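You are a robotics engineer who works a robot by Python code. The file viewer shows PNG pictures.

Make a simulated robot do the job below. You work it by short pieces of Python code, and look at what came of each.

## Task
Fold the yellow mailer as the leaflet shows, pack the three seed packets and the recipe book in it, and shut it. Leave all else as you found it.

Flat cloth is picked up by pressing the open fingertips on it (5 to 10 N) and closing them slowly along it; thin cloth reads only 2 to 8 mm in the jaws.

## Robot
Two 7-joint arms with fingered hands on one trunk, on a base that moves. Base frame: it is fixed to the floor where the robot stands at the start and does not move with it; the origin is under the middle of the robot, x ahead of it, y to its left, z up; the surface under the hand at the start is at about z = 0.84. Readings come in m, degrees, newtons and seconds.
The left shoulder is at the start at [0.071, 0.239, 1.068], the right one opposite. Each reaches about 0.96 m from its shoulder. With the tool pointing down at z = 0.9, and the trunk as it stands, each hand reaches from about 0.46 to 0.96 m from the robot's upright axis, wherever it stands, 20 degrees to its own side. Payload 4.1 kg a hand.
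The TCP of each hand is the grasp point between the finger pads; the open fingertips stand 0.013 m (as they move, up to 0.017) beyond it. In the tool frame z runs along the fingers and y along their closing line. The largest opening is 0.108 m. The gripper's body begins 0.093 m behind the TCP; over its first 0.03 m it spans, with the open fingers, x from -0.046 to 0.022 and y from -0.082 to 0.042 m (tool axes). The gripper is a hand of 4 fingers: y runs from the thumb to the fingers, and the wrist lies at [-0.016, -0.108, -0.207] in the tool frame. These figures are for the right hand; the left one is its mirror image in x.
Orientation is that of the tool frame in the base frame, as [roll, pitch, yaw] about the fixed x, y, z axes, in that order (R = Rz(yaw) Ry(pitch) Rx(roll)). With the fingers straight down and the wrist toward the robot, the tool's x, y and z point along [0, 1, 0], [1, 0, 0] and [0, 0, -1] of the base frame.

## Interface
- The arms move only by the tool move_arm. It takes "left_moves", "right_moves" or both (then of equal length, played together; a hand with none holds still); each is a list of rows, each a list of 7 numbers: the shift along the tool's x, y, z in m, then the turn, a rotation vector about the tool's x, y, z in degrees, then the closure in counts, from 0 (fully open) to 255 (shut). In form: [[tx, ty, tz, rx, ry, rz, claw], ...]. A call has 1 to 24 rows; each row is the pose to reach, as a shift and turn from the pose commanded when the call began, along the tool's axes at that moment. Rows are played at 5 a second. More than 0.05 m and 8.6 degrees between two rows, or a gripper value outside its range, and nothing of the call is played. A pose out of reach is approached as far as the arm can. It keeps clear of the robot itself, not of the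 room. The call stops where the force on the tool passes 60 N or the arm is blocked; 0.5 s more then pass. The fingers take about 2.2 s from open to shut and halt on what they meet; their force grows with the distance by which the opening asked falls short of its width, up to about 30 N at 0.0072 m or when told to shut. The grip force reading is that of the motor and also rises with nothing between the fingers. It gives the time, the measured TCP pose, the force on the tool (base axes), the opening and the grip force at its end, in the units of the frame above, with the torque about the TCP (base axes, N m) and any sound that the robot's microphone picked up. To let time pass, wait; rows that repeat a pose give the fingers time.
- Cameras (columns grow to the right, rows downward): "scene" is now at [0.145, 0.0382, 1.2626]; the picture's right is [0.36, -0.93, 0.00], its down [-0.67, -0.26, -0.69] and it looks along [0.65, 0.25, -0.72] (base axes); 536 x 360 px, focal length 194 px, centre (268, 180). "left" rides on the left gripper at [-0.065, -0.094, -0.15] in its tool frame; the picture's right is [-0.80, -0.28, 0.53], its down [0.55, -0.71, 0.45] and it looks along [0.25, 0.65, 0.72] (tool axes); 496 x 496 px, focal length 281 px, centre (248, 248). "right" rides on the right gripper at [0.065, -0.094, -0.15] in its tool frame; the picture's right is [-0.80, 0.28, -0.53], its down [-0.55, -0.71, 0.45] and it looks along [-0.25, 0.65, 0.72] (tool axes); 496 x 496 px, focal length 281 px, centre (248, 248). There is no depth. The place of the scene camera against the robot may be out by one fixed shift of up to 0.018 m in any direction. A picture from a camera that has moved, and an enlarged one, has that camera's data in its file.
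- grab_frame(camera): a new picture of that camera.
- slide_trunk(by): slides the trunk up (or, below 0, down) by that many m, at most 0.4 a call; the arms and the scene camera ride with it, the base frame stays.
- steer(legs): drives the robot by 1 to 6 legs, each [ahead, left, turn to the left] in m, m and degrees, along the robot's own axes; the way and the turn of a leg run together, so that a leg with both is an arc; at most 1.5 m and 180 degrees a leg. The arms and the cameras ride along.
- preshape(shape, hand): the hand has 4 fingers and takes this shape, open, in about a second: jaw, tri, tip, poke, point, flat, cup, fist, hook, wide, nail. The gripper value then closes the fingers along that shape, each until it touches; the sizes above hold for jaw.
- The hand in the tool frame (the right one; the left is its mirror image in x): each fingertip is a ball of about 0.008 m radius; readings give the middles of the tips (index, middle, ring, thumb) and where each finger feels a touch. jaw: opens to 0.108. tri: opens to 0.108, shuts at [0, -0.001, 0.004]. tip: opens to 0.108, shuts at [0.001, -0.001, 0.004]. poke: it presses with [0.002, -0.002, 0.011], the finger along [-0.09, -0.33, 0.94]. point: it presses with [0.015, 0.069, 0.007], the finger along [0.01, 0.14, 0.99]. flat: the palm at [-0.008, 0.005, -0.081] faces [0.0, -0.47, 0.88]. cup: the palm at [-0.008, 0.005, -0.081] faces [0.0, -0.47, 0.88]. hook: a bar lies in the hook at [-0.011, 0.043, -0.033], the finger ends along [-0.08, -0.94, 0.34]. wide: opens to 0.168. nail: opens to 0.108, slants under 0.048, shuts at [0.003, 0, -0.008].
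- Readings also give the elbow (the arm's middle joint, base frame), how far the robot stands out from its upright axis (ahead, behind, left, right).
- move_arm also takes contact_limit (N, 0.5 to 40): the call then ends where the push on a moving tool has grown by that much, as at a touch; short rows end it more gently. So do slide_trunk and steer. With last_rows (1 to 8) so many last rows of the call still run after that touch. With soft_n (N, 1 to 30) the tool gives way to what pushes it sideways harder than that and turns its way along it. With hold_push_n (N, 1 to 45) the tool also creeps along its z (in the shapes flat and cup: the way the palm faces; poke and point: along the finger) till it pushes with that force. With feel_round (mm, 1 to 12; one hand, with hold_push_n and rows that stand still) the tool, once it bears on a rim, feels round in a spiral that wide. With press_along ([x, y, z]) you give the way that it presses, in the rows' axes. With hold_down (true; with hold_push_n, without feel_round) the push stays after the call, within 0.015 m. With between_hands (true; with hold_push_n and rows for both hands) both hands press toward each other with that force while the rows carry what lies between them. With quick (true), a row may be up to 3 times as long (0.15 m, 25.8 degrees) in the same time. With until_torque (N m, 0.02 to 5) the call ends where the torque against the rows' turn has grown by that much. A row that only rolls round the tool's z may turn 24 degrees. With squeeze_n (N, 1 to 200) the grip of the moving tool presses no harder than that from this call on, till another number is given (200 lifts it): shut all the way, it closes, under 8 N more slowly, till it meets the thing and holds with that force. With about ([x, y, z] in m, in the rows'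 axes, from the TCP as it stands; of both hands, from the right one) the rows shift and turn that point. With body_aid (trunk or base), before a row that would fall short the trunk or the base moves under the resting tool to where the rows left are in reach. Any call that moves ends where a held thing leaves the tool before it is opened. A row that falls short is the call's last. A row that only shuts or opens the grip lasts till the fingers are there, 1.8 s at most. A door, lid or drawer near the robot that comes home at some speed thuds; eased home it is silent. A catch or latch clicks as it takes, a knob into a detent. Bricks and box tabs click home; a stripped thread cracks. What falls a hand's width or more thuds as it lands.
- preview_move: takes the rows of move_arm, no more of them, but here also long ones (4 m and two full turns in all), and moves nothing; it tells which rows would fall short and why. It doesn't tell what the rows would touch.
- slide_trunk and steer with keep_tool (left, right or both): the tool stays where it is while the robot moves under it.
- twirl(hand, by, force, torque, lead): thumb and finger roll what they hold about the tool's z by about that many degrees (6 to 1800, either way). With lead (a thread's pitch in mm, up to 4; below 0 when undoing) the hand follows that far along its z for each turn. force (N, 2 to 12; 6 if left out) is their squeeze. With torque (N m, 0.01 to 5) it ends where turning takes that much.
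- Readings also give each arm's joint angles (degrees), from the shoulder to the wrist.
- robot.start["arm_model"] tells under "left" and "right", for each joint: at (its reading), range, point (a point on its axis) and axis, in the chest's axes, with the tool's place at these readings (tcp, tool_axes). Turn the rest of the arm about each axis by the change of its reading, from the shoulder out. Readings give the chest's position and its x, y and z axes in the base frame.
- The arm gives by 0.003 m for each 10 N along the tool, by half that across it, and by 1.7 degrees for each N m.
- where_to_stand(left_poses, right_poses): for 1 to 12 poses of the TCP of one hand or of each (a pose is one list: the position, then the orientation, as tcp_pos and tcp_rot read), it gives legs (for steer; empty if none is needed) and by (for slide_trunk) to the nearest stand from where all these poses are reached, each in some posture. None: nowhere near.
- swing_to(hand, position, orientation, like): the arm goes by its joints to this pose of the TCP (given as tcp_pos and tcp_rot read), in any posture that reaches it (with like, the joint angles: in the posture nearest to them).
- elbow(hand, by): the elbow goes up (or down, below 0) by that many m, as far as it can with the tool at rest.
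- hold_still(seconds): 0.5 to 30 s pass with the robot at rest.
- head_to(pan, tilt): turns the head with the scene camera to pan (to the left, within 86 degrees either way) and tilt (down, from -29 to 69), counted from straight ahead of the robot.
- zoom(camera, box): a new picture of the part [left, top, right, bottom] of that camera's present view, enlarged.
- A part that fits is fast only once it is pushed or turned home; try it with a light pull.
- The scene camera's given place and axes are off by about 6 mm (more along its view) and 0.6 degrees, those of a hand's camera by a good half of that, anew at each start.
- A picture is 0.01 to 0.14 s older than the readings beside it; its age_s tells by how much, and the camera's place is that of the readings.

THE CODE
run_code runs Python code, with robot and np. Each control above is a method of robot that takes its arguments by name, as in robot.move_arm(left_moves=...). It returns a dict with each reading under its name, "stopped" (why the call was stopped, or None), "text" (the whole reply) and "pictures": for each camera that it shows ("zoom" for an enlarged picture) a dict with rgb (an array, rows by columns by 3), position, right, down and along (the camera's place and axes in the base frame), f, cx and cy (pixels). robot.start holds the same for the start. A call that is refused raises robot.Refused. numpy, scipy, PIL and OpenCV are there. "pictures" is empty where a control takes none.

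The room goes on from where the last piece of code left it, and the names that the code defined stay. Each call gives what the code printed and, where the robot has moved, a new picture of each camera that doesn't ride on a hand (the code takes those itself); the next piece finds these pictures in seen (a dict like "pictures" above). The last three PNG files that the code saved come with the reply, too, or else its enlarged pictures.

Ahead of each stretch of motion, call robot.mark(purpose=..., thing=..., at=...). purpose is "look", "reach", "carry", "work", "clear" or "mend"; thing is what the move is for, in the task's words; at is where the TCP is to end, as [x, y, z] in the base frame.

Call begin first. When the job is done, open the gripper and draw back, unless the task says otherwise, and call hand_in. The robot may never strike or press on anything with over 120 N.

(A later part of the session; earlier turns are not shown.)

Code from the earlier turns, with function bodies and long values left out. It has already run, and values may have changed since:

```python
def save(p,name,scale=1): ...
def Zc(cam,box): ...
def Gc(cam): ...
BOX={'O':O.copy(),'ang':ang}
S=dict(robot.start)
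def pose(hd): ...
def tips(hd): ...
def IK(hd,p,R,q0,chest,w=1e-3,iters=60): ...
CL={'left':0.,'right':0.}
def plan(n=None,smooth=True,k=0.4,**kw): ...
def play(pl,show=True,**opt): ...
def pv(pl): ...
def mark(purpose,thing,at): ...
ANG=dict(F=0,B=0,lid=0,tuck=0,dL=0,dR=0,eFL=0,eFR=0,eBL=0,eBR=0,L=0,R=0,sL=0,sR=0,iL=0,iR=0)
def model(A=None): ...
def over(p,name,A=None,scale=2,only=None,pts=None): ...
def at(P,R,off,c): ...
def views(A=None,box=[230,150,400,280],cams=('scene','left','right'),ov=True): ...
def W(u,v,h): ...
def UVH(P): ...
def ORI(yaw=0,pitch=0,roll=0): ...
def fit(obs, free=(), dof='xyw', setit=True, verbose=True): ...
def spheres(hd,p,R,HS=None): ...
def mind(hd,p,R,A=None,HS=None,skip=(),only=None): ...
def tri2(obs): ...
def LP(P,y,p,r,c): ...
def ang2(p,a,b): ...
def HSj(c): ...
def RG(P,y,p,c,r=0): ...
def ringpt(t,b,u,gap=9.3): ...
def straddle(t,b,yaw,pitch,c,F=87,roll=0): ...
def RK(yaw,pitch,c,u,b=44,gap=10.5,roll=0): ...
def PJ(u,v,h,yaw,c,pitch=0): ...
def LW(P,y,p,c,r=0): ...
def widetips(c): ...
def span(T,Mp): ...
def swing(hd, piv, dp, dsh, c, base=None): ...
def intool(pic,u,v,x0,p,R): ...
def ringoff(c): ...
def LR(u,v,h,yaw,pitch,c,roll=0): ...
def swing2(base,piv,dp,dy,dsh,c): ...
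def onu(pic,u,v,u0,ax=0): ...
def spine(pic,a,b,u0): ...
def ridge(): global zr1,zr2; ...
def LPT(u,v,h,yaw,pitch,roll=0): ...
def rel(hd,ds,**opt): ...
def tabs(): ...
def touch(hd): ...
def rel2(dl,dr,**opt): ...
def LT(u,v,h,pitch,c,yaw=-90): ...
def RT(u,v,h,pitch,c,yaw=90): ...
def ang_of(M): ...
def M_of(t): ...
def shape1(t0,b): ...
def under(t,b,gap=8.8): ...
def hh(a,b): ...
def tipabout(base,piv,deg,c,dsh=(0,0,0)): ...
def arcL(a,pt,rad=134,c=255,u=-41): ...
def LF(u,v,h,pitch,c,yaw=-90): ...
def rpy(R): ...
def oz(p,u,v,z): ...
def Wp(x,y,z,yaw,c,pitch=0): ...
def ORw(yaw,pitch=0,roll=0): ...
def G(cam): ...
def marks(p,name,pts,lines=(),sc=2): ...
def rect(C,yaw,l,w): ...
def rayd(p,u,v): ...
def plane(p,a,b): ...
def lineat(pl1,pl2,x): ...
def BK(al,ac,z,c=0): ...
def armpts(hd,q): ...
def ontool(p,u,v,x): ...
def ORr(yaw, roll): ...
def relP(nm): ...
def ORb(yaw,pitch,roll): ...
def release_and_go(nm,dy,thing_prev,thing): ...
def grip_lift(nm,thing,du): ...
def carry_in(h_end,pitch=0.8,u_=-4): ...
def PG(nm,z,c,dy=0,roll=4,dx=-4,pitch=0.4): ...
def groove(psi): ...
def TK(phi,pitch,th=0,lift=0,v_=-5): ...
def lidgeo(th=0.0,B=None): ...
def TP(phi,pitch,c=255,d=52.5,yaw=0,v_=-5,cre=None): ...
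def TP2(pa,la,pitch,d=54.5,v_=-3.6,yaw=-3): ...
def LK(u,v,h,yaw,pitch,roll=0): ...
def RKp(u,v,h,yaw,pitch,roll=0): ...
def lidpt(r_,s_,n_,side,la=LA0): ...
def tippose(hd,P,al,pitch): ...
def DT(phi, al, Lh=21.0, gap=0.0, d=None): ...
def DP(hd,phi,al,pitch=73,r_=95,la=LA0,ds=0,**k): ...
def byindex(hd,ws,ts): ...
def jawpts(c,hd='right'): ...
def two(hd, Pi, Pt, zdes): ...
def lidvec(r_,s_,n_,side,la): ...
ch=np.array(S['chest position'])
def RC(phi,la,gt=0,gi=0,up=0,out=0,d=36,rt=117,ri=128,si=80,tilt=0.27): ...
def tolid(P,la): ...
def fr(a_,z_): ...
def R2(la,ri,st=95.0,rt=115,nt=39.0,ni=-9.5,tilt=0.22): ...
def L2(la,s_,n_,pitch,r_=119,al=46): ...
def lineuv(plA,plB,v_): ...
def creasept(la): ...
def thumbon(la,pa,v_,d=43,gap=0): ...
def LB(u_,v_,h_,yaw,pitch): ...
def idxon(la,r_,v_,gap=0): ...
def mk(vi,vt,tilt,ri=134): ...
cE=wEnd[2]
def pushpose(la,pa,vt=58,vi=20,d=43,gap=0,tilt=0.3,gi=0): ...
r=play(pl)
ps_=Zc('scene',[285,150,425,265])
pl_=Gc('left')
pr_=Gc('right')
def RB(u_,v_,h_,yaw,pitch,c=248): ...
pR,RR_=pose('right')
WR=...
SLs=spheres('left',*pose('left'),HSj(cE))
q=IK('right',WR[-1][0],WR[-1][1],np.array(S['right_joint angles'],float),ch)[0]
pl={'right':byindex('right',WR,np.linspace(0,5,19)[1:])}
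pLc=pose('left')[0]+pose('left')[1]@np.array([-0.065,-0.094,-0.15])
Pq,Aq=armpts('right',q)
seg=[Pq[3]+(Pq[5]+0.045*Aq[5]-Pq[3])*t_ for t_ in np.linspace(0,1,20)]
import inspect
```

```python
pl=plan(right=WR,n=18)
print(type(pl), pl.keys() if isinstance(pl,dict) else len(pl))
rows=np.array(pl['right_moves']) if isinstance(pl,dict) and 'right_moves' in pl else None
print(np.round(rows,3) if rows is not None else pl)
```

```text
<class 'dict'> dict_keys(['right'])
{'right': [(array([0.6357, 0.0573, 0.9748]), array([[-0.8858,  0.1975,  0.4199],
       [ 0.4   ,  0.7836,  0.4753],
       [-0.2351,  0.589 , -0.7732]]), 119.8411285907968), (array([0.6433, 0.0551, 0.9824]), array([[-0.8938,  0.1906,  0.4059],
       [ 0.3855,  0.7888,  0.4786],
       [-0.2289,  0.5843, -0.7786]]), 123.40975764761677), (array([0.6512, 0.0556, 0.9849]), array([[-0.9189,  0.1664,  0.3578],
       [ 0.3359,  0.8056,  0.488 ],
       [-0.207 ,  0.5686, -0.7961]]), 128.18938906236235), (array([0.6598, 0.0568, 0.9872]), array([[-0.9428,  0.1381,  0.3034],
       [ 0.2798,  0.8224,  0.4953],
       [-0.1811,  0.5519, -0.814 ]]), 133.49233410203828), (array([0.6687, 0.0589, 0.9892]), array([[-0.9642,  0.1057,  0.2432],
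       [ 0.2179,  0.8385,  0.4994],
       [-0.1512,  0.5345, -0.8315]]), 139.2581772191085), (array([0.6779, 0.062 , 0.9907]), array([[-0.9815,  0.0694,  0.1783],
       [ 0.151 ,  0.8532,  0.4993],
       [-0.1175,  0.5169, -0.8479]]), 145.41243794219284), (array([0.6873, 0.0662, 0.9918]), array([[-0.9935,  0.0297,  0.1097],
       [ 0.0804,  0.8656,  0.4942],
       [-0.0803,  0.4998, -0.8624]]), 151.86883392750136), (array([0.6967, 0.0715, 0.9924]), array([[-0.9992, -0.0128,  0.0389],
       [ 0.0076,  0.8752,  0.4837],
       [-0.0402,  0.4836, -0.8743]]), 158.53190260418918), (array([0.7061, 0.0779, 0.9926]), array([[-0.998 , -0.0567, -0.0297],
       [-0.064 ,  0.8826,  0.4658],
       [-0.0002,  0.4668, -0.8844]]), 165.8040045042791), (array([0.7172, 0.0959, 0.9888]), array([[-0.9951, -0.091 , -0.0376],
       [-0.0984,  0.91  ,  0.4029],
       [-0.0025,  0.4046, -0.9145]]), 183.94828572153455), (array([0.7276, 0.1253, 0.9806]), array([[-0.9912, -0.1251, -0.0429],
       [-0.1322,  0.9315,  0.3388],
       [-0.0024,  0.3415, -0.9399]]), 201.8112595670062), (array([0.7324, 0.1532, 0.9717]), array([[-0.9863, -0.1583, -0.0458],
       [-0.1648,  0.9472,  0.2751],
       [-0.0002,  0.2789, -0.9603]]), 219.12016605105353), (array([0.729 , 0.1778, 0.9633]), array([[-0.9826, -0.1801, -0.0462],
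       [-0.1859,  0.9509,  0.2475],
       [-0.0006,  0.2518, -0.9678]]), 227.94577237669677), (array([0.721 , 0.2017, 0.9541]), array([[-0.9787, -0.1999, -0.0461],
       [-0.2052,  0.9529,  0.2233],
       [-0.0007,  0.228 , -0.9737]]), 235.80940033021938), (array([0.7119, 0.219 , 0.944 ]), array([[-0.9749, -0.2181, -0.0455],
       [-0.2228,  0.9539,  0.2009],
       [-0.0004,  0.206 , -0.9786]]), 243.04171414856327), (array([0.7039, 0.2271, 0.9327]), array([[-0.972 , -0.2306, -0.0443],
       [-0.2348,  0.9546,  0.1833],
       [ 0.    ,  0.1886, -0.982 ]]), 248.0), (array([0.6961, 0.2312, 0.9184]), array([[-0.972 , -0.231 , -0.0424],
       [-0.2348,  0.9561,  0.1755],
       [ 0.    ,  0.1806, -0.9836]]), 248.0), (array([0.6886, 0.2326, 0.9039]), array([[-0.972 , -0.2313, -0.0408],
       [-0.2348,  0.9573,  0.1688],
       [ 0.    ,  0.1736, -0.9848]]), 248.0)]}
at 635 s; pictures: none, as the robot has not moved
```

```python
from scipy.spatial.transform import Rotation as Rot_
def steps(hd,pl):
    p0,R0=pose(hd)[:2]; out=[]
    for p_,R_,c_ in pl[hd]:
        out.append((round(np.linalg.norm(p_-p0)*1000,1), round(np.degrees(Rot_.from_matrix(R0.T@R_).magnitude()),1)))
        p0,R0=p_,R_
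    return out
print(steps('right',pl))
for p_,R_,c_ in pl['right']:
    print(np.round(UVH(p_)), round(c_), mind('right',p_,R_,ANG,HSj(c_)))
print(pv(pl))
```

```text
[(np.float64(17.7), np.float64(0.0)), (np.float64(10.9), np.float64(1.0)), (np.float64(8.4), np.float64(3.5)), (np.float64(8.9), np.float64(3.9)), (np.float64(9.4), np.float64(4.2)), (np.float64(9.8), np.float64(4.5)), (np.float64(10.3), np.float64(4.7)), (np.float64(10.8), np.float64(4.9)), (np.float64(11.4), np.float64(4.8)), (np.float64(21.5), np.float64(4.4)), (np.float64(32.2), np.float64(4.4)), (np.float64(29.7), np.float64(4.2)), (np.float64(26.2), np.float64(2.0)), (np.float64(26.8), np.float64(1.8)), (np.float64(22.1), np.float64(1.7)), (np.float64(16.0), np.float64(1.2)), (np.float64(16.8), np.float64(0.5)), (np.float64(16.4), np.float64(0.4))]
[ -22. -102.  133.] 120 (np.float64(10.669666634020938), 'thtip/dR')
[ -16. -107.  141.] 123 (np.float64(15.501799235471456), 'thtip/dR')
[  -9. -110.  143.] 128 (np.float64(18.372665491375283), 'thtip/dR')
[  -1. -113.  146.] 133 (np.float64(20.715762328309175), 'thtip/dR')
[   8. -114.  148.] 139 (np.float64(22.752488399990806), 'thtip/dR')
[  18. -115.  149.] 145 (np.float64(25.61852658596201), 'thtip/dR')
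[  28. -115.  150.] 152 (np.float64(29.0128949854998), 'thtip/dR')
[  39. -114.  151.] 159 (np.float64(32.70154663743919), 'thtip/dR')
[  50. -112.  151.] 166 (np.float64(36.66477186858497), 'thtip/dR')
[  68. -100.  147.] 184 (np.float64(39.02797715354919), 'thtip/dR')
[ 89. -77. 139.] 202 (np.float64(44.507607309400136), 'thtip/lid')
[105. -53. 130.] 219 (np.float64(47.048251895180584), 'thtip/lid')
[111. -29. 122.] 228 (np.float64(44.50731473277557), 'thtip/lid')
[114.  -4. 113.] 236 (np.float64(39.640503907816715), 'thtip/lid')
[112.  15. 102.] 243 (np.float64(31.76374803949283), 'ixtip/lid')
[108.  26.  91.] 248 (np.float64(20.879444929389564), 'ixtip/lid')
[102.  33.  77.] 248 (np.float64(10.446442599321468), 'ixtip/lid')
[96. 37. 62.] 248 (np.float64(4.09684859629135), 'ixtip/B')
rows 18
every row is in reach
right fingertips at the last pose, as now bent (base frame): [[0.672, 0.266, 0.905], [0.69, 0.271, 0.905], [0.707, 0.274, 0.909], [0.701, 0.198, 0.894]]
None
at 635 s; pictures: scene
```

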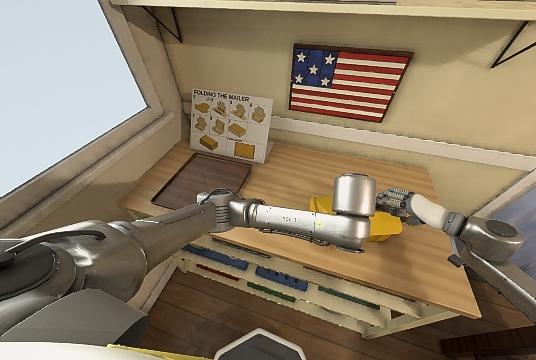

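```python
mark('reach','back wall of the mailer',WR[-1][0])
r=play(pl)
print(np.round([UVH(t) for t in tips('right')],1))
print(np.round([UVH(t) for t in tips('left')],1))
views(ANG,[285,150,425,265])
```

```text
t 639.6 stopped: None
right uvh [96.8 36.5 60.2] rpy [170.1, 0.3, -166.5] F [0.6, 0.1, -0.6] T [-0.02, -0.01, 0.0] w 0.0025 g 0.0 q [65, 27, -76, 38, -47, 69, 80]
   tips [[89.8, 47.9, 58.1], [108.7, 42.6, 57.8], [124.5, 41.4, 62.6], [94.2, 28.7, 55.6]]
  > left_touch: [-, [0.0057, 0.0353, 0.0138], -, -]
  > right joints allow a turn about the tool's z of: [60.0, -20.0]
  > stops so far: 1
[[ 89.8  47.9  58.1]
 [108.7  42.6  57.8]
 [124.5  41.4  62.6]
 [ 94.2  28.7  55.6]]
[[-32.8  19.4 149.7]
 [-27.   36.6 145.9]
 [-20.2  52.  146.2]
 [-97.8  57.7 149. ]]
at 640 s; pictures: scene, a.png, b.png, c.png
```

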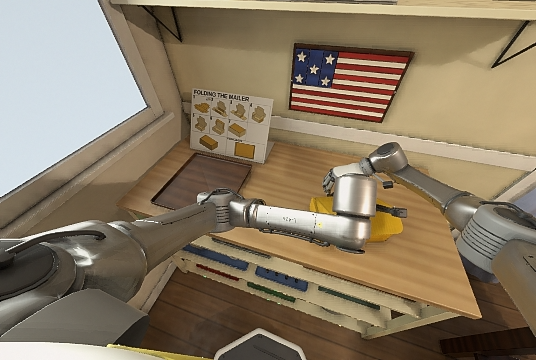

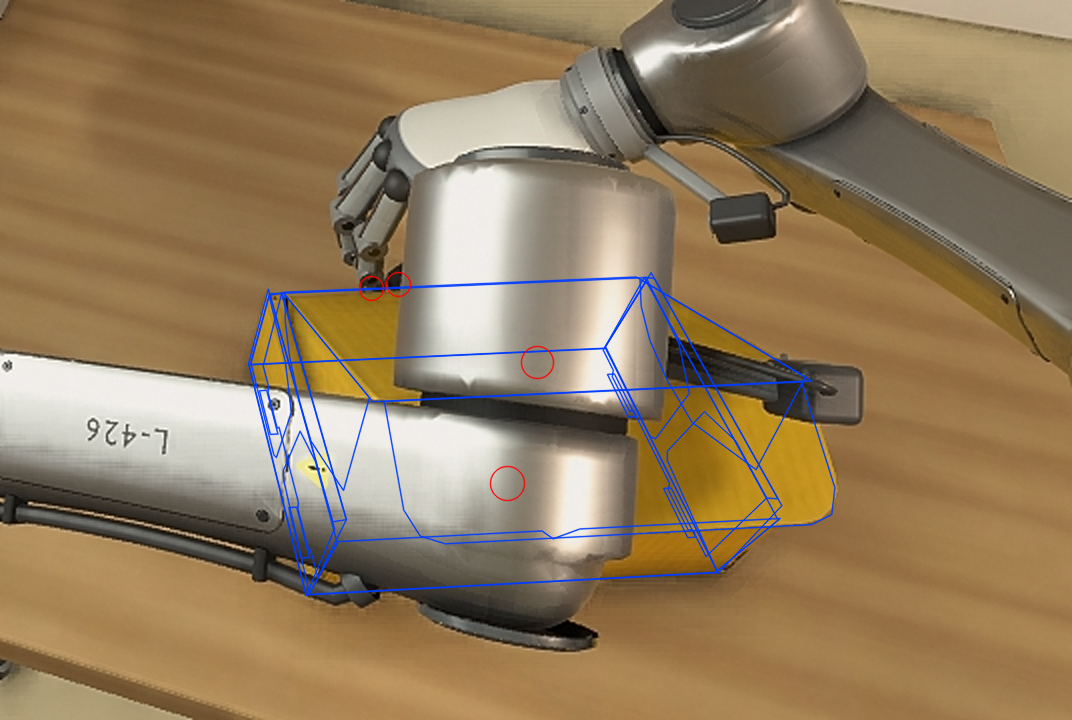

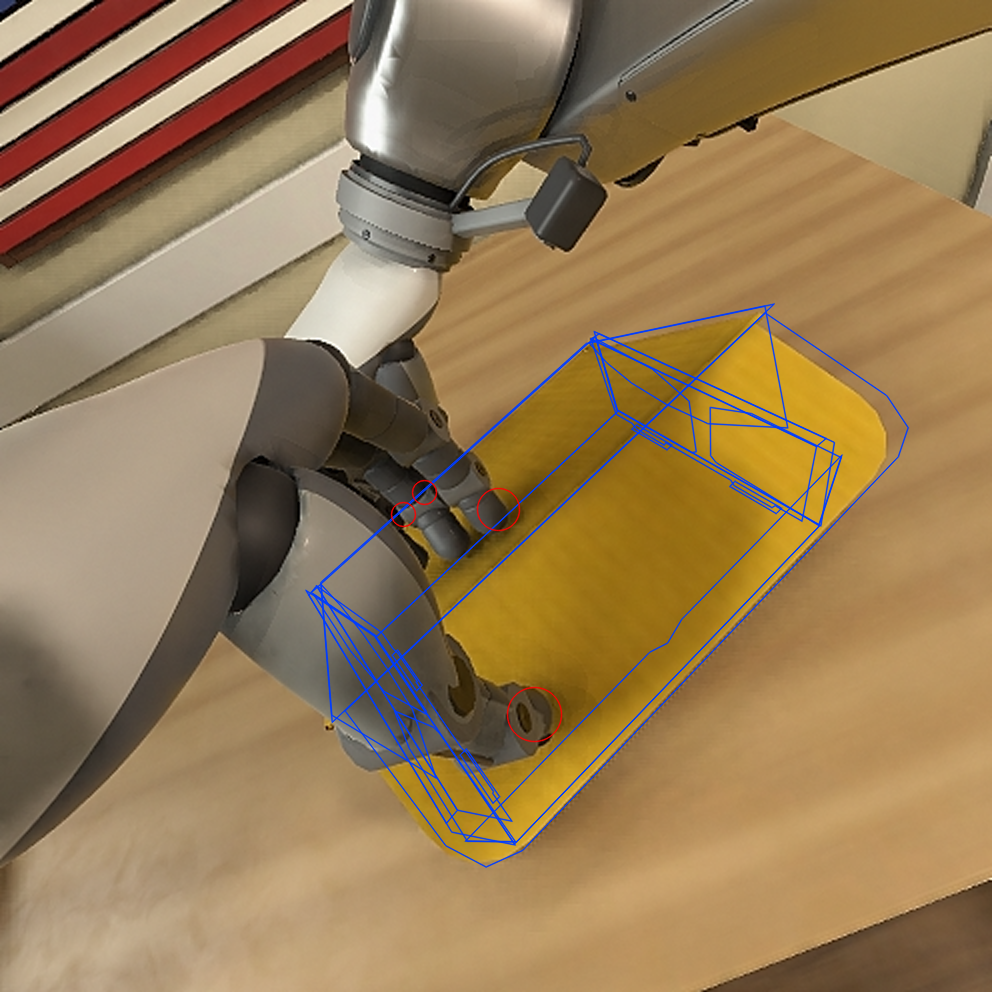

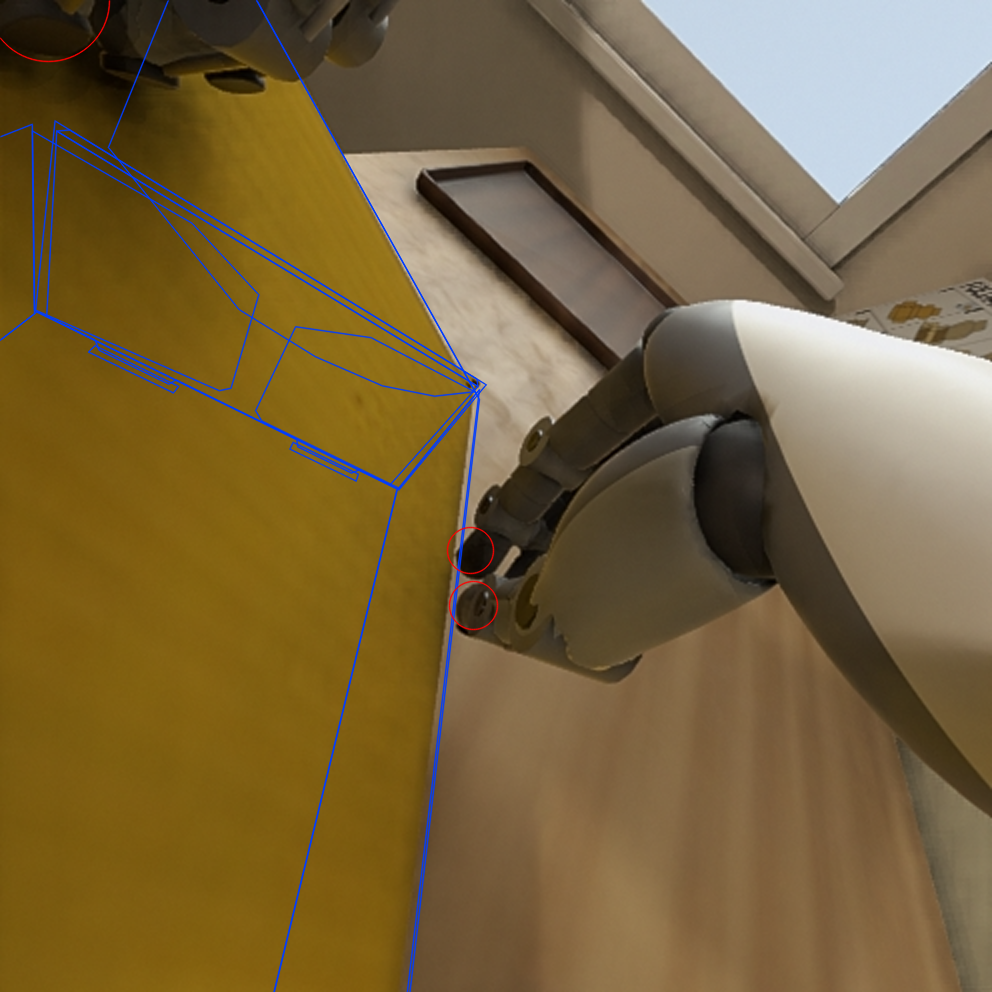

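```python
WLp=[pushpose(la,pa)[0] for la,pa in ((59,118),(59.5,135),(60,150),(61,163),(65,168),(69,171))]
print(np.round(UVH(pose('left')[0]),1), np.round(rpy(pose('left')[1]),1), CL)
for (la,pa),w in zip(((59,118),(59.5,135),(60,150),(61,163),(65,168),(69,171)),WLp):
    A=dict(ANG); A['lid']=la; A['tuck']=pa-la
    p_,R_,c_=w
    tp=np.array(tips('left')); p0,R0=pose('left')[:2]
    tl=(tp-p0)@R0
    tw=[UVH(p_+R_@t) for t in tl]
    cr=creasept(la)
    print(la,pa,np.round(UVH(p_),1),np.round(rpy(R_),1),round(c_,1),mind('left',p_,R_,A,HSj(c_)))
    print('   ',np.round(tw,1).tolist(),np.round(cr,1))
```

```text
[-64.5  40.9 152.3] [-179.5   11.7   92.9] {'left': 117.97207232232056, 'right': 248.0}
59 118 [-61.4  42.1 145.6] [173.1   8.6  91.3] 118.0 (np.float64(-0.3052497649506982), 'thtip/tuck')
    [[-29.8, 20.4, 147.3], [-23.5, 37.6, 144.3], [-16.7, 53.0, 145.6], [-93.9, 59.1, 137.8]] [-52.1 150.5]
59.5 135 [-58.3  42.1 137.9] [164.4   4.9  90.3] 118.0 (np.float64(-0.3802899166604634), 'thtip/tuck')
    [[-27.4, 20.4, 144.7], [-20.7, 37.6, 142.9], [-14.2, 53.0, 145.3], [-89.1, 59.1, 124.9]] [-52.7 149.4]
60 150 [-52.9  42.1 131. ] [159.3   2.7  89.9] 118.0 (np.float64(-0.30458783098239195), 'thtip/tuck')
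    [[-22.8, 20.4, 140.8], [-15.9, 37.6, 139.6], [-9.7, 53.0, 142.7], [-82.3, 59.1, 115.1]] [-53.4 148.2]
61 163 [-46.7  42.1 124.2] [157.1   1.7  89.8] 118.0 (np.float64(-0.1415716195623462), 'thtip/tuck')
    [[-17.1, 20.4, 135.3], [-10.1, 37.6, 134.4], [-4.1, 53.0, 137.6], [-75.4, 59.1, 107.1]] [-54.7 145.9]
65 168 [-49.3  42.1 115.1] [153.5   0.1  89.8] 118.0 (np.float64(-0.029374601004410472), 'thtip/tuck')
    [[-20.5, 20.4, 128.2], [-13.5, 37.6, 127.7], [-7.7, 53.0, 131.4], [-76.8, 59.1, 96.0]] [-59.5 136.5]
69 171 [-52.7  42.1 106.4] [149.8  -1.5  89.8] 118.0 (np.float64(0.06041543686399198), 'thtip/tuck')
    [[-24.9, 20.4, 121.5], [-17.9, 37.6, 121.5], [-12.3, 53.0, 125.6], [-78.7, 59.1, 85.4]] [-63.6 126.8]
at 640 s; pictures: none, as the robot has not moved
```

```python
mark('work','tuck flap of the mailer',WLp[3][0])
pl=plan(left=WLp[:4],n=11)
print(steps('left',pl))
r=play(pl)
print(np.round([UVH(t) for t in tips('left')],1))
print(np.round([UVH(t) for t in tips('right')],1))
A=dict(ANG);A['lid']=61;A['tuck']=102
views(A,[285,150,425,265])
```

```text
[(np.float64(1.6), np.float64(1.6)), (np.float64(1.9), np.float64(2.0)), (np.float64(2.2), np.float64(2.3)), (np.float64(2.4), np.float64(2.6)), (np.float64(2.3), np.float64(2.8)), (np.float64(2.3), np.float64(2.8)), (np.float64(2.6), np.float64(2.8)), (np.float64(3.1), np.float64(2.6)), (np.float64(3.7), np.float64(2.3)), (np.float64(4.9), np.float64(2.0)), (np.float64(6.8), np.float64(1.6))]
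t 642.3 stopped: None
left uvh [-48.7  41.5 125.2] rpy [157.3, 2.0, 89.9] F [-2.1, -1.0, 1.8] T [-0.01, 0.11, 0.06] w 0.0593 g 0.1 q [50, 13, -81, 109, -10, -102, 94]
   tips [[-18.9, 19.8, 136.2], [-12.4, 37.2, 135.7], [-5.9, 52.4, 138.4], [-78.4, 58.0, 107.9]]
  > left_touch: [-, -, -, [0.0056, -0.0343, 0.0084]]
  > right_touch: [[0.0167, 0.0169, -0.01], -, -, -]
  > left joints allow a turn about the tool's z of: [140.0, -40.0]
  > stops so far: 1
[[-18.9  19.8 136.2]
 [-12.4  37.2 135.7]
 [ -5.9  52.4 138.4]
 [-78.4  58.  107.9]]
[[ 89.5  47.9  58.4]
 [108.3  44.2  58. ]
 [124.2  41.3  62.9]
 [ 93.8  26.9  56. ]]
at 642 s; pictures: scene, a.png, b.png, c.png
```

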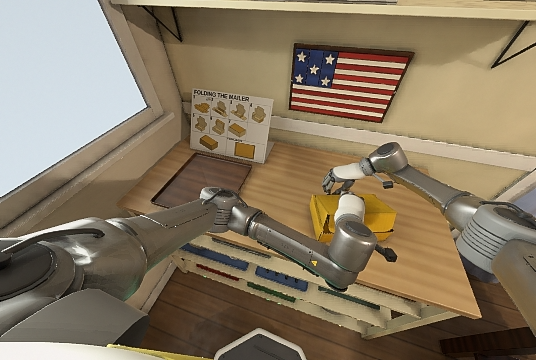

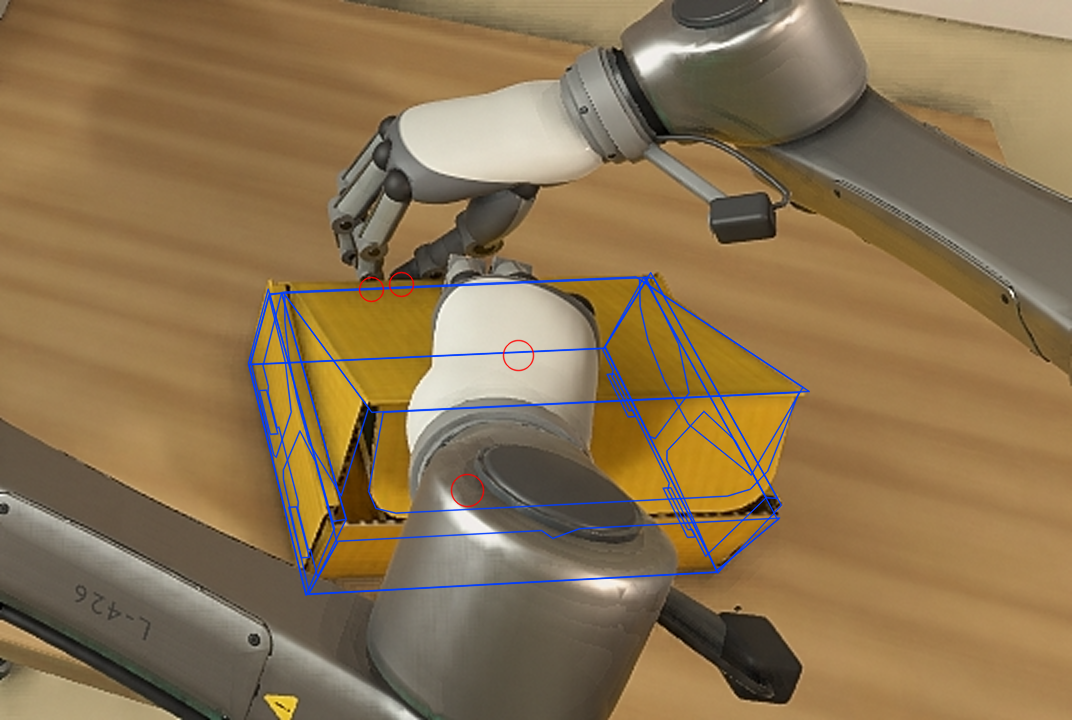

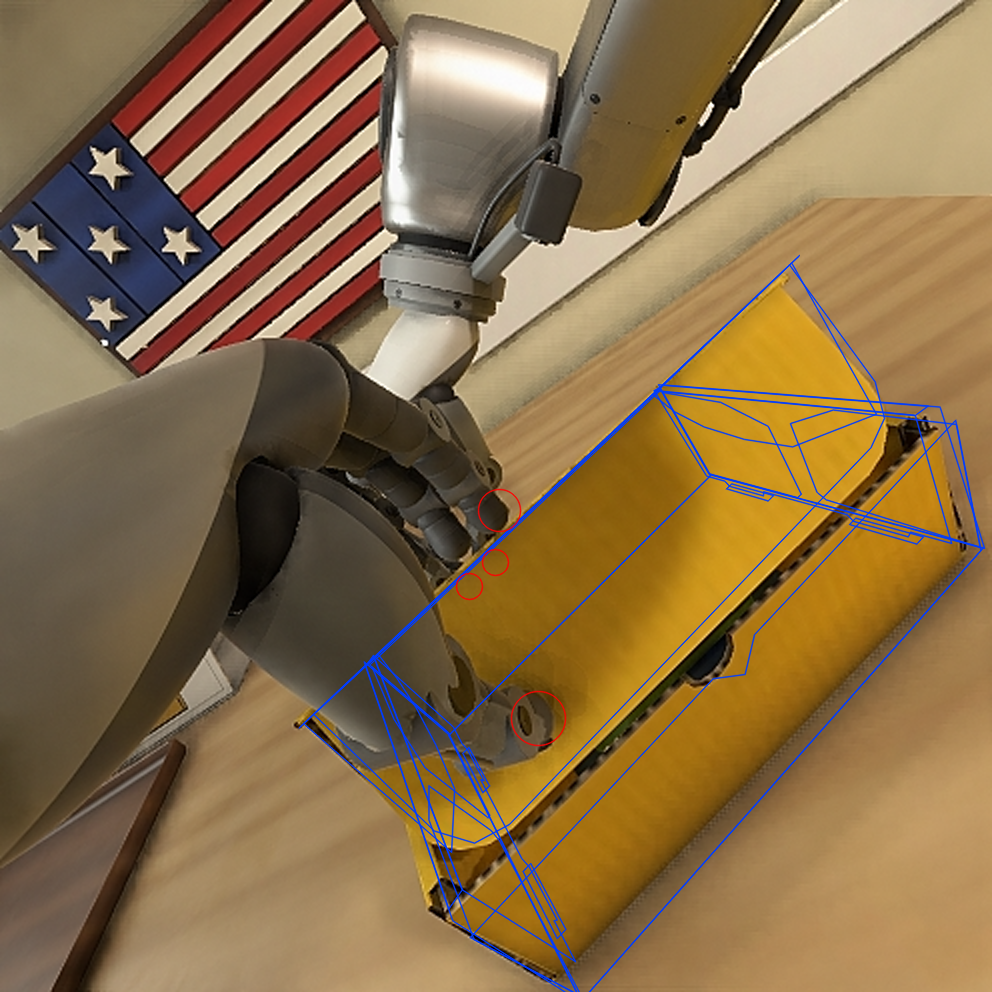

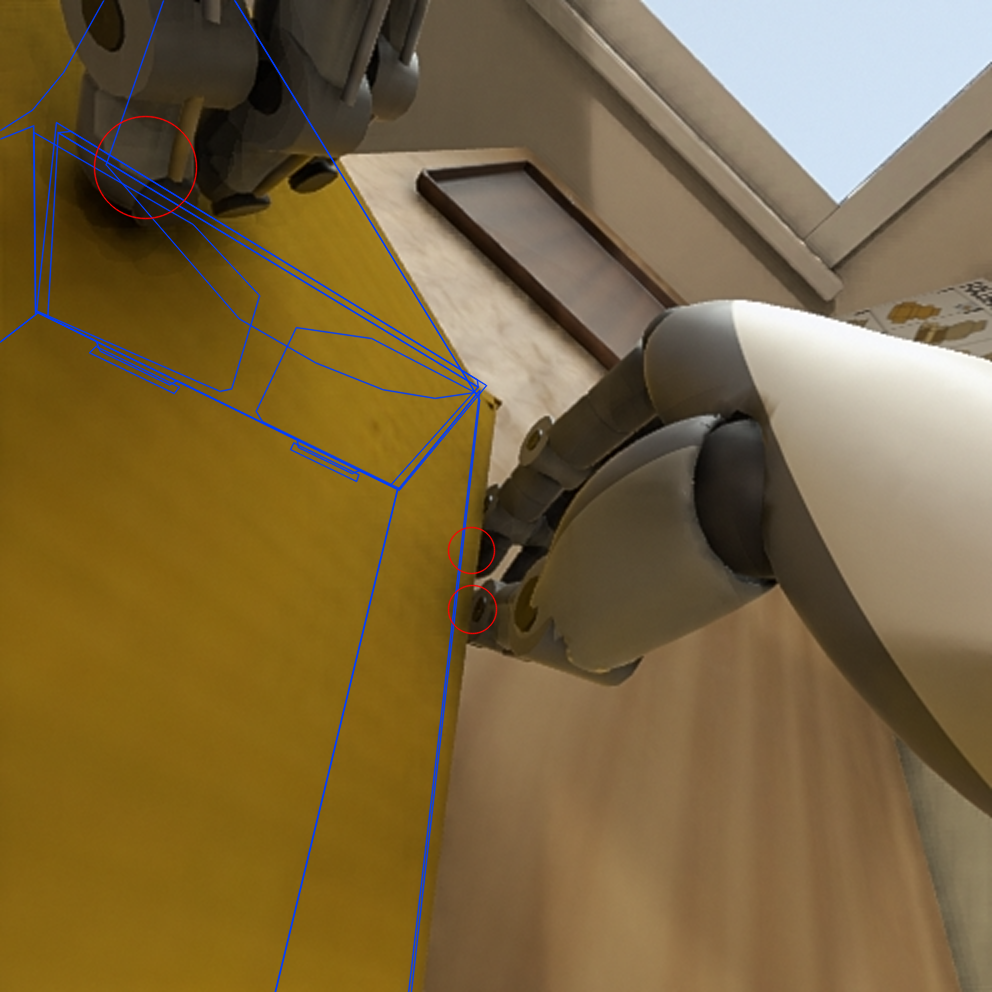

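```python
ps=Zc('scene',[300,180,410,255]); save(ps,'a.png',2)
pl1=Zc('left',[340,110,496,300]); save(pl1,'b.png',2)
pl2=Zc('left',[130,330,330,496]); save(pl2,'c.png',2)
print(ps['rgb'].shape,pl1['rgb'].shape,pl2['rgb'].shape)
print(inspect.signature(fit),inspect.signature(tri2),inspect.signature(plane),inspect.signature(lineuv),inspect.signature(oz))
print(UVH(ps['position']),UVH(pl1['position']))
```

```text
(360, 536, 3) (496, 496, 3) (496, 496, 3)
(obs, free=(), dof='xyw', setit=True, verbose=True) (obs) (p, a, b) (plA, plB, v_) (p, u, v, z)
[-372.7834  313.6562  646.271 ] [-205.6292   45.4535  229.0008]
at 642 s; pictures: a.png, b.png, c.png
```

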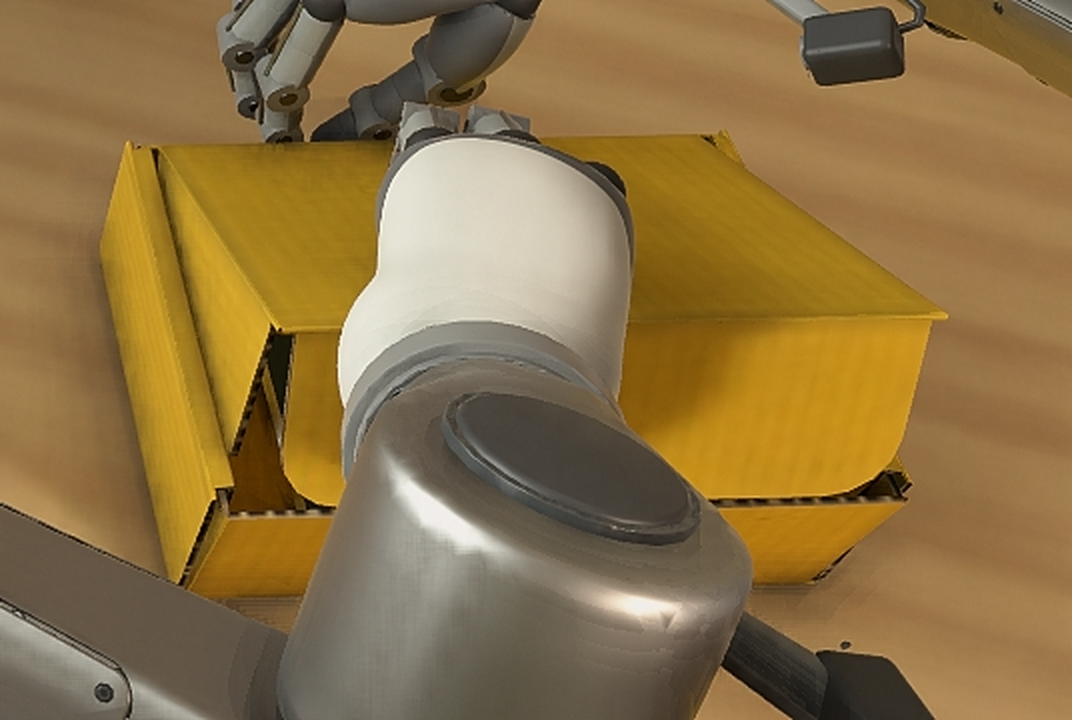

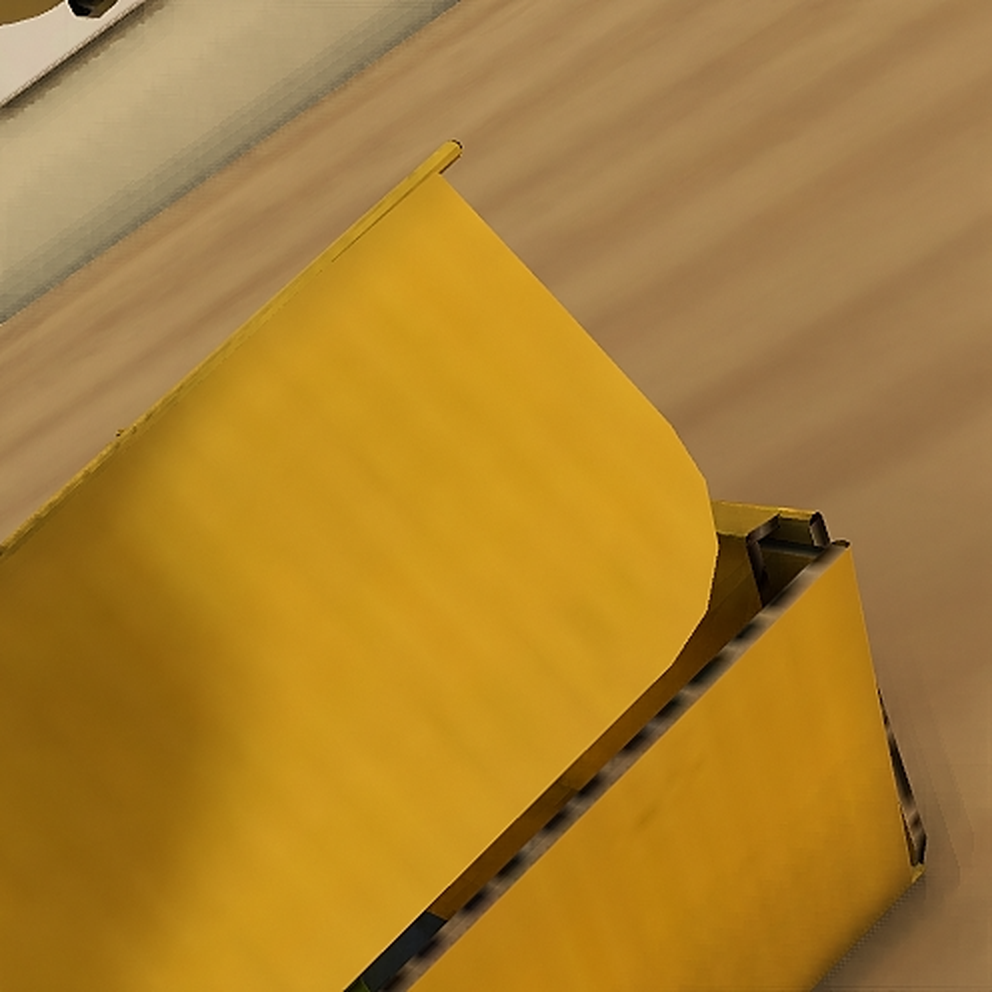

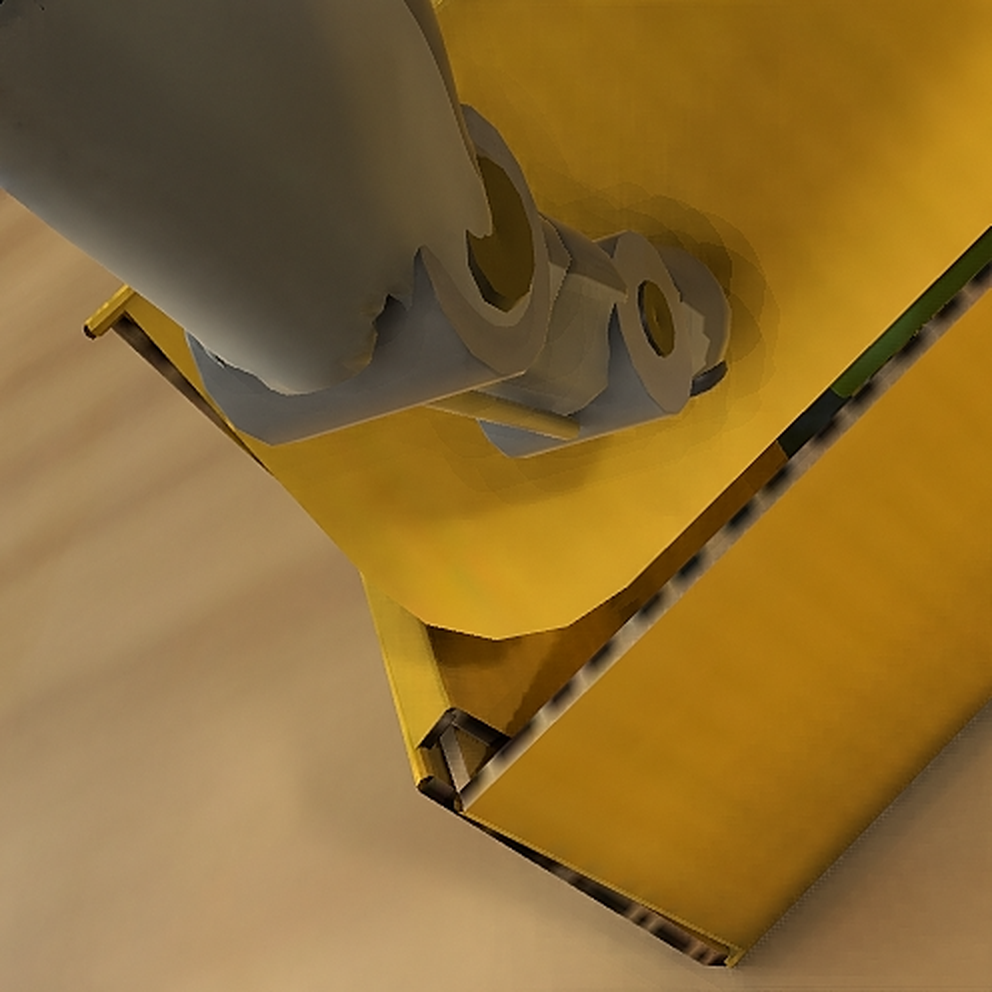

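```python
M_=model(A)
print(type(M_), list(M_.keys()))
for k in ('base','F','lid','tuck'):
    print(k, np.round([UVH(x) for x in M_[k]],1).tolist())
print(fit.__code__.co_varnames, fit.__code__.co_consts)
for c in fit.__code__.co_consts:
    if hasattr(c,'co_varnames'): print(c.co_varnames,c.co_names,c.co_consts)
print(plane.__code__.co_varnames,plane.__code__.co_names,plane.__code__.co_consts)
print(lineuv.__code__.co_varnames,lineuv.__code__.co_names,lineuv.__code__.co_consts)
```

```text
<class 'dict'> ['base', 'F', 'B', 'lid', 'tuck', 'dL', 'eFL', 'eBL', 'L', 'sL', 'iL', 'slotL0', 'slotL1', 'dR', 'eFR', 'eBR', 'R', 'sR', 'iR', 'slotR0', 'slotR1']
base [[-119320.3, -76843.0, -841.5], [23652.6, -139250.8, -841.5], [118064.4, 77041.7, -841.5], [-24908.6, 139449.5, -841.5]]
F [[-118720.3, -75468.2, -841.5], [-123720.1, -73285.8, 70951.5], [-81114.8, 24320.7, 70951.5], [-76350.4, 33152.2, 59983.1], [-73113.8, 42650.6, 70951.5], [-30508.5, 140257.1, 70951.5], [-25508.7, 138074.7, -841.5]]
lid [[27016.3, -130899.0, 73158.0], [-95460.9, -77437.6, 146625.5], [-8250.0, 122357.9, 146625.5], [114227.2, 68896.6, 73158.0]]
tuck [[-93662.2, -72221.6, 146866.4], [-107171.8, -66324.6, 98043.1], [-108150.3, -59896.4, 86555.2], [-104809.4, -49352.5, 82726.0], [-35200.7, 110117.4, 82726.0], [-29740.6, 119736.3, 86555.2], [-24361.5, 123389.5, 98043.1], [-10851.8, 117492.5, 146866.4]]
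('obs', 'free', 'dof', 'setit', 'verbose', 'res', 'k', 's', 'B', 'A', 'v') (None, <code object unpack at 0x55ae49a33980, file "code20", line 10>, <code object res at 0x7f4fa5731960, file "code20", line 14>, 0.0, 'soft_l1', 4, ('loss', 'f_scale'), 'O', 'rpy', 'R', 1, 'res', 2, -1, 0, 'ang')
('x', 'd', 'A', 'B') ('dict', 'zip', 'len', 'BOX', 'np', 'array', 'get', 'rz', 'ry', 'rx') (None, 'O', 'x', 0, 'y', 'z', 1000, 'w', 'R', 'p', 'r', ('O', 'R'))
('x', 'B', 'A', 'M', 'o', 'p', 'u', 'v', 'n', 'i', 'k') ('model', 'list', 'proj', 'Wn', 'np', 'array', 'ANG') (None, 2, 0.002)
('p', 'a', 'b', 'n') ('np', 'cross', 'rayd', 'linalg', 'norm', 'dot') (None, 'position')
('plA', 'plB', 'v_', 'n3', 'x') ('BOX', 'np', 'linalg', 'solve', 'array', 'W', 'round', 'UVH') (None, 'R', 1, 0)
at 642 s; pictures: none, as the robot has not moved
```

```python
from scipy.optimize import least_squares as lsq
for k in ('base','F','lid','tuck','sL','sR','iL'):
    print(k, np.round(M_[k],1).tolist())
def prj2(p,X):
    d=np.array(X)-np.array(p['position'])
    z=d@np.array(p['along'])
    return np.array([p['cx']+p['f']*(d@np.array(p['right']))/z, p['cy']+p['f']*(d@np.array(p['down']))/z])*2
def uvray(p,x,y):
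    d=np.array(p['along'])+np.array(p['right'])*(x/2-p['cx'])/p['f']+np.array(p['down'])*(y/2-p['cy'])/p['f']
    return UVH(np.array(p['position'])), BOX['R'].T@d
def ath(p,x,y,h):
    o,d=uvray(p,x,y); return o+d*(h-o[2])/d[2]
print('scene')
for nm,(x,y,h) in dict(FtL=(228,516,72),FtR=(905,503,72),bFL=(183,588,0),bFR=(815,584,0),hL=(159,149,74),hR=(705,137,74),lidL=(275,330,146),lidR=(946,316,146),e1=(340,506,84),e2=(842,492,84)).items():
    print(nm,np.round(ath(ps,x,y,h),1))
print('left')
for nm,(p,x,y,h) in dict(FtR=(pl1,850,545,72),FtL=(pl2,468,810,72),bFR=(pl1,922,876,0),bFL=(pl2,735,966,0),lidR=(pl1,458,143,146),lidL=(pl2,87,332,146),eR=(pl1,672,667,84),eL=(pl2,628,584,84)).items():
    print(nm,np.round(ath(p,x,y,h),1))
```

```text
base [[-78.0, -118.0, 0.0], [78.0, -118.0, 0.0], [78.0, 118.0, 0.0], [-78.0, 118.0, 0.0]]
F [[-78.0, -116.5, 0.0], [-83.5, -116.5, 71.8], [-83.5, -10.0, 71.8], [-82.6, 0.0, 60.8], [-83.5, 10.0, 71.8], [-83.5, 116.5, 71.8], [-78.0, 116.5, 0.0]]
lid [[77.7, -109.0, 74.0], [-55.9, -109.0, 147.5], [-55.9, 109.0, 147.5], [77.7, 109.0, 74.0]]
tuck [[-56.3, -103.5, 147.7], [-71.1, -103.5, 98.9], [-74.5, -98.0, 87.4], [-75.7, -87.0, 83.6], [-75.7, 87.0, 83.6], [-74.5, 98.0, 87.4], [-71.1, 103.5, 98.9], [-56.3, 103.5, 147.7]]
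sL [[-74.5, 118.0, 76.0], [-74.5, 111.2, 77.5], [74.5, 111.2, 77.5], [74.5, 118.0, 76.0]]
sR [[-74.5, -118.0, 76.0], [-74.5, -111.2, 77.5], [74.5, -111.2, 77.5], [74.5, -118.0, 76.0]]
iL [[-74.5, 111.2, 77.5], [-71.5, 111.2, 7.0], [-55.0, 111.2, 7.0], [-53.0, 111.2, 3.0], [-27.0, 111.2, 3.0], [-25.0, 111.2, 7.0], [26.0, 111.2, 7.0], [28.0, 111.2, 3.0], [54.0, 111.2, 3.0], [56.0, 111.2, 7.0], [71.8, 111.2, 7.0], [74.5, 111.2, 77.5]]
scene
FtL [-74.1 115.6  72. ]
FtR [ -82.2 -115.5   72. ]
bFL [-64.4 114.8   0. ]
bFR [ -76.  -119.3    0. ]
hL [ 83.1 103.4  74. ]
hR [  77.3 -115.2   74. ]
lidL [-49.5 109.8 146. ]
lidR [ -56.2 -106.6  146. ]
e1 [-78.8  81.7  84. ]
e2 [-83.1 -87.5  84. ]
left
FtR [ -80.6 -111.3   72. ]
FtL [-73.5 120.9  72. ]
bFR [ -74.7 -112.     0. ]
bFL [-66.9 123.1   0. ]
lidR [ -57.1 -100.5  146. ]
lidL [-50.6 111.5 146. ]
eR [-83.5 -74.5  84. ]
eL [-77.9  86.3  84. ]
at 642 s; pictures: none, as the robot has not moved
```

```python
def rz_(a): 
    c,s=np.cos(a),np.sin(a); return np.array([[c,-s,0],[s,c,0],[0,0,1]])
obsS=[('F',5,228,516),('F',1,905,503),('lid',2,275,330),('lid',1,946,316),('lid',3,159,149),('lid',0,705,137),('base',0,815,584)]
edgeS=[(340,506),(842,492)]
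obsL=[(pl1,'F',1,850,545),(pl2,'F',5,468,810),(pl1,'F',0,922,876),(pl2,'F',6,735,966),(pl1,'lid',1,458,143),(pl2,'lid',2,87,332),(pl1,'tuck',3,672,667),(pl2,'tuck',4,628,584),(pl1,'tuck',1,672,428),(pl1,'tuck',0,440,175)]
def resf(x,useL=True):
    A=dict(ANG);A['lid']=x[3];A['tuck']=x[4];A['F']=x[5]
    M=model(A); Rb=BOX['R']@rz_(np.radians(x[2])); O=BOX['O']+BOX['R']@np.array([x[0],x[1],0])/1000
    Wf=lambda q:O+Rb@np.array(q)/1000
    out=[]
    for n,i,a,b in obsS: out+=list(prj2(ps,Wf(M[n][i]))-[a,b])
    e0,e1=prj2(ps,Wf(M['tuck'][3])),prj2(ps,Wf(M['tuck'][4])); t=(e1-e0)/np.linalg.norm(e1-e0); nn=np.array([-t[1],t[0]])
    for e in edgeS: out.append((np.array(e)-e0)@nn)
    for p,n,i,a,b in obsL: out+=list((prj2(p,Wf(M[n][i])+BOX['R']@x[6:9]/1000)-[a,b])*0.4)
    out+=list(x[6:9]*0.5)
    return np.array(out)
sol=lsq(resf,[4,0,-2,62,92,86,0,0,0],loss='soft_l1',f_scale=3)
print(np.round(sol.x,1),np.round(sol.fun,1))
x=sol.x;A=dict(ANG);A['lid']=x[3];A['tuck']=x[4];A['F']=x[5];M=model(A)
print(np.round(M['tuck'][3],1),np.round(M['F'][1],1),np.round(M['lid'][1],1))
```

```text
[ 4.9 -2.6 -1.8 62.3 95.5 85.6  2.6  4.9 -0.7] [ -2.1   2.6   2.4   0.6   3.5   2.    6.6   2.6  -3.1  -5.8  -5.   -3.5  -2.2   2.4  -6.6  -3.6  -2.    1.4  -0.7  -1.1  -1.6   1.4   4.2  -3.5
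   1.9  -0.3   0.8   0.4   1.3 -13.2 -15.5   4.7   4.1  13.4  -1.5  -3.3   1.3   2.5  -0.4]
[-83.1 -87.   82.4] [ -83.5 -116.5   71.8] [ -57.6 -109.   144.3]
at 642 s; pictures: none, as the robot has not moved
```

```python
Oold,Rold=BOX['O'].copy(),BOX['R'].copy()
BOX['O']=Oold+Rold@np.array([4.9,-2.0,0])/1000; BOX['ang']=BOX['ang']-np.radians(1.9); BOX['R']=rz_(BOX['ang'])
ANG['lid']=62.3;ANG['tuck']=93
print(np.round([UVH(t) for t in tips('left')],1))
print(np.round([UVH(t) for t in tips('right')],1))
def pp(la,pa,du=2.5,**k):
    p_,R_,c_=pushpose(la,pa,vt=58,vi=20,**k)[0]
    return (p_+BOX['R']@np.array([du,0,0])/1000,R_,CL['left'])
def tipsat(hd,w):
    tp=np.array(tips(hd)); p0,R0=pose(hd)[:2]
    return np.round([UVH(w[0]+w[1]@t) for t in (tp-p0)@R0],1)
w=pp(62,163)
print(np.round(UVH(pose('left')[0]),1),np.round(rpy(pose('left')[1]),1))
print(np.round(UVH(w[0]),1),np.round(rpy(w[1]),1),tipsat('left',w).tolist())
print(np.round(idxon(62,110,20),1),np.round(idxon(62,120,20),1))
```

```text
[[-24.5  21.  136.2]
 [-18.6  38.6 135.7]
 [-12.6  54.  138.4]
 [-85.2  57.2 107.9]]
[[ 82.9  52.6  58.4]
 [101.9  49.6  58. ]
 [117.8  47.2  62.9]
 [ 87.9  31.8  56. ]]
[-55.   41.7 125.2] [157.3   2.   89.9]
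[-45.8  42.1 122.4] [156.2   1.3  87.9] [[-16.4, 20.4, 134.0], [-9.8, 37.8, 133.7], [-3.4, 53.0, 136.6], [-75.1, 58.7, 104.4]]
[-15.5  20.  131.4] [-24.3  20.  136.1]
at 642 s; pictures: none, as the robot has not moved
```

```python
mark('work','tuck flap of the mailer',w[0])
pl=plan(left=[w],n=4)
r=play(pl)
print(np.round([UVH(t) for t in tips('left')],1))
print(np.round([UVH(t) for t in tips('right')],1))
ps=Zc('scene',[300,180,410,255]); save(ps,'a.png',2)
pl1=Zc('left',[340,110,496,300]); save(pl1,'b.png',2)
pl2=Zc('left',[130,330,330,496]); save(pl2,'c.png',2)
```

```text
t 643.4 stopped: None
left uvh [-44.5  44.  122.1] rpy [155.9, 1.2, 88.0] F [-3.5, -2.3, 1.7] T [-0.04, 0.14, 0.02] w 0.0578 g 0.1 q [51, 15, -83, 109, -10, -99, 94]
   tips [[-15.0, 22.2, 133.9], [-8.5, 39.7, 133.6], [-2.1, 54.9, 136.5], [-73.2, 60.5, 104.1]]
  > left_touch: [-, -, -, [0.0063, -0.0321, 0.0074]]
  > right_touch: [[0.0159, 0.0168, -0.0088], -, -, -]
  > left joints allow a turn about the tool's z of: [200.0, -50.0]
  > stops so far: 1
[[-15.   22.2 133.9]
 [ -8.5  39.7 133.6]
 [ -2.1  54.9 136.5]
 [-73.2  60.5 104.1]]
[[ 83.5  51.7  57.6]
 [102.   49.3  57.8]
 [117.9  46.9  62.7]
 [ 88.   31.6  55.9]]
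at 643 s; pictures: scene, a.png, b.png, c.png
```

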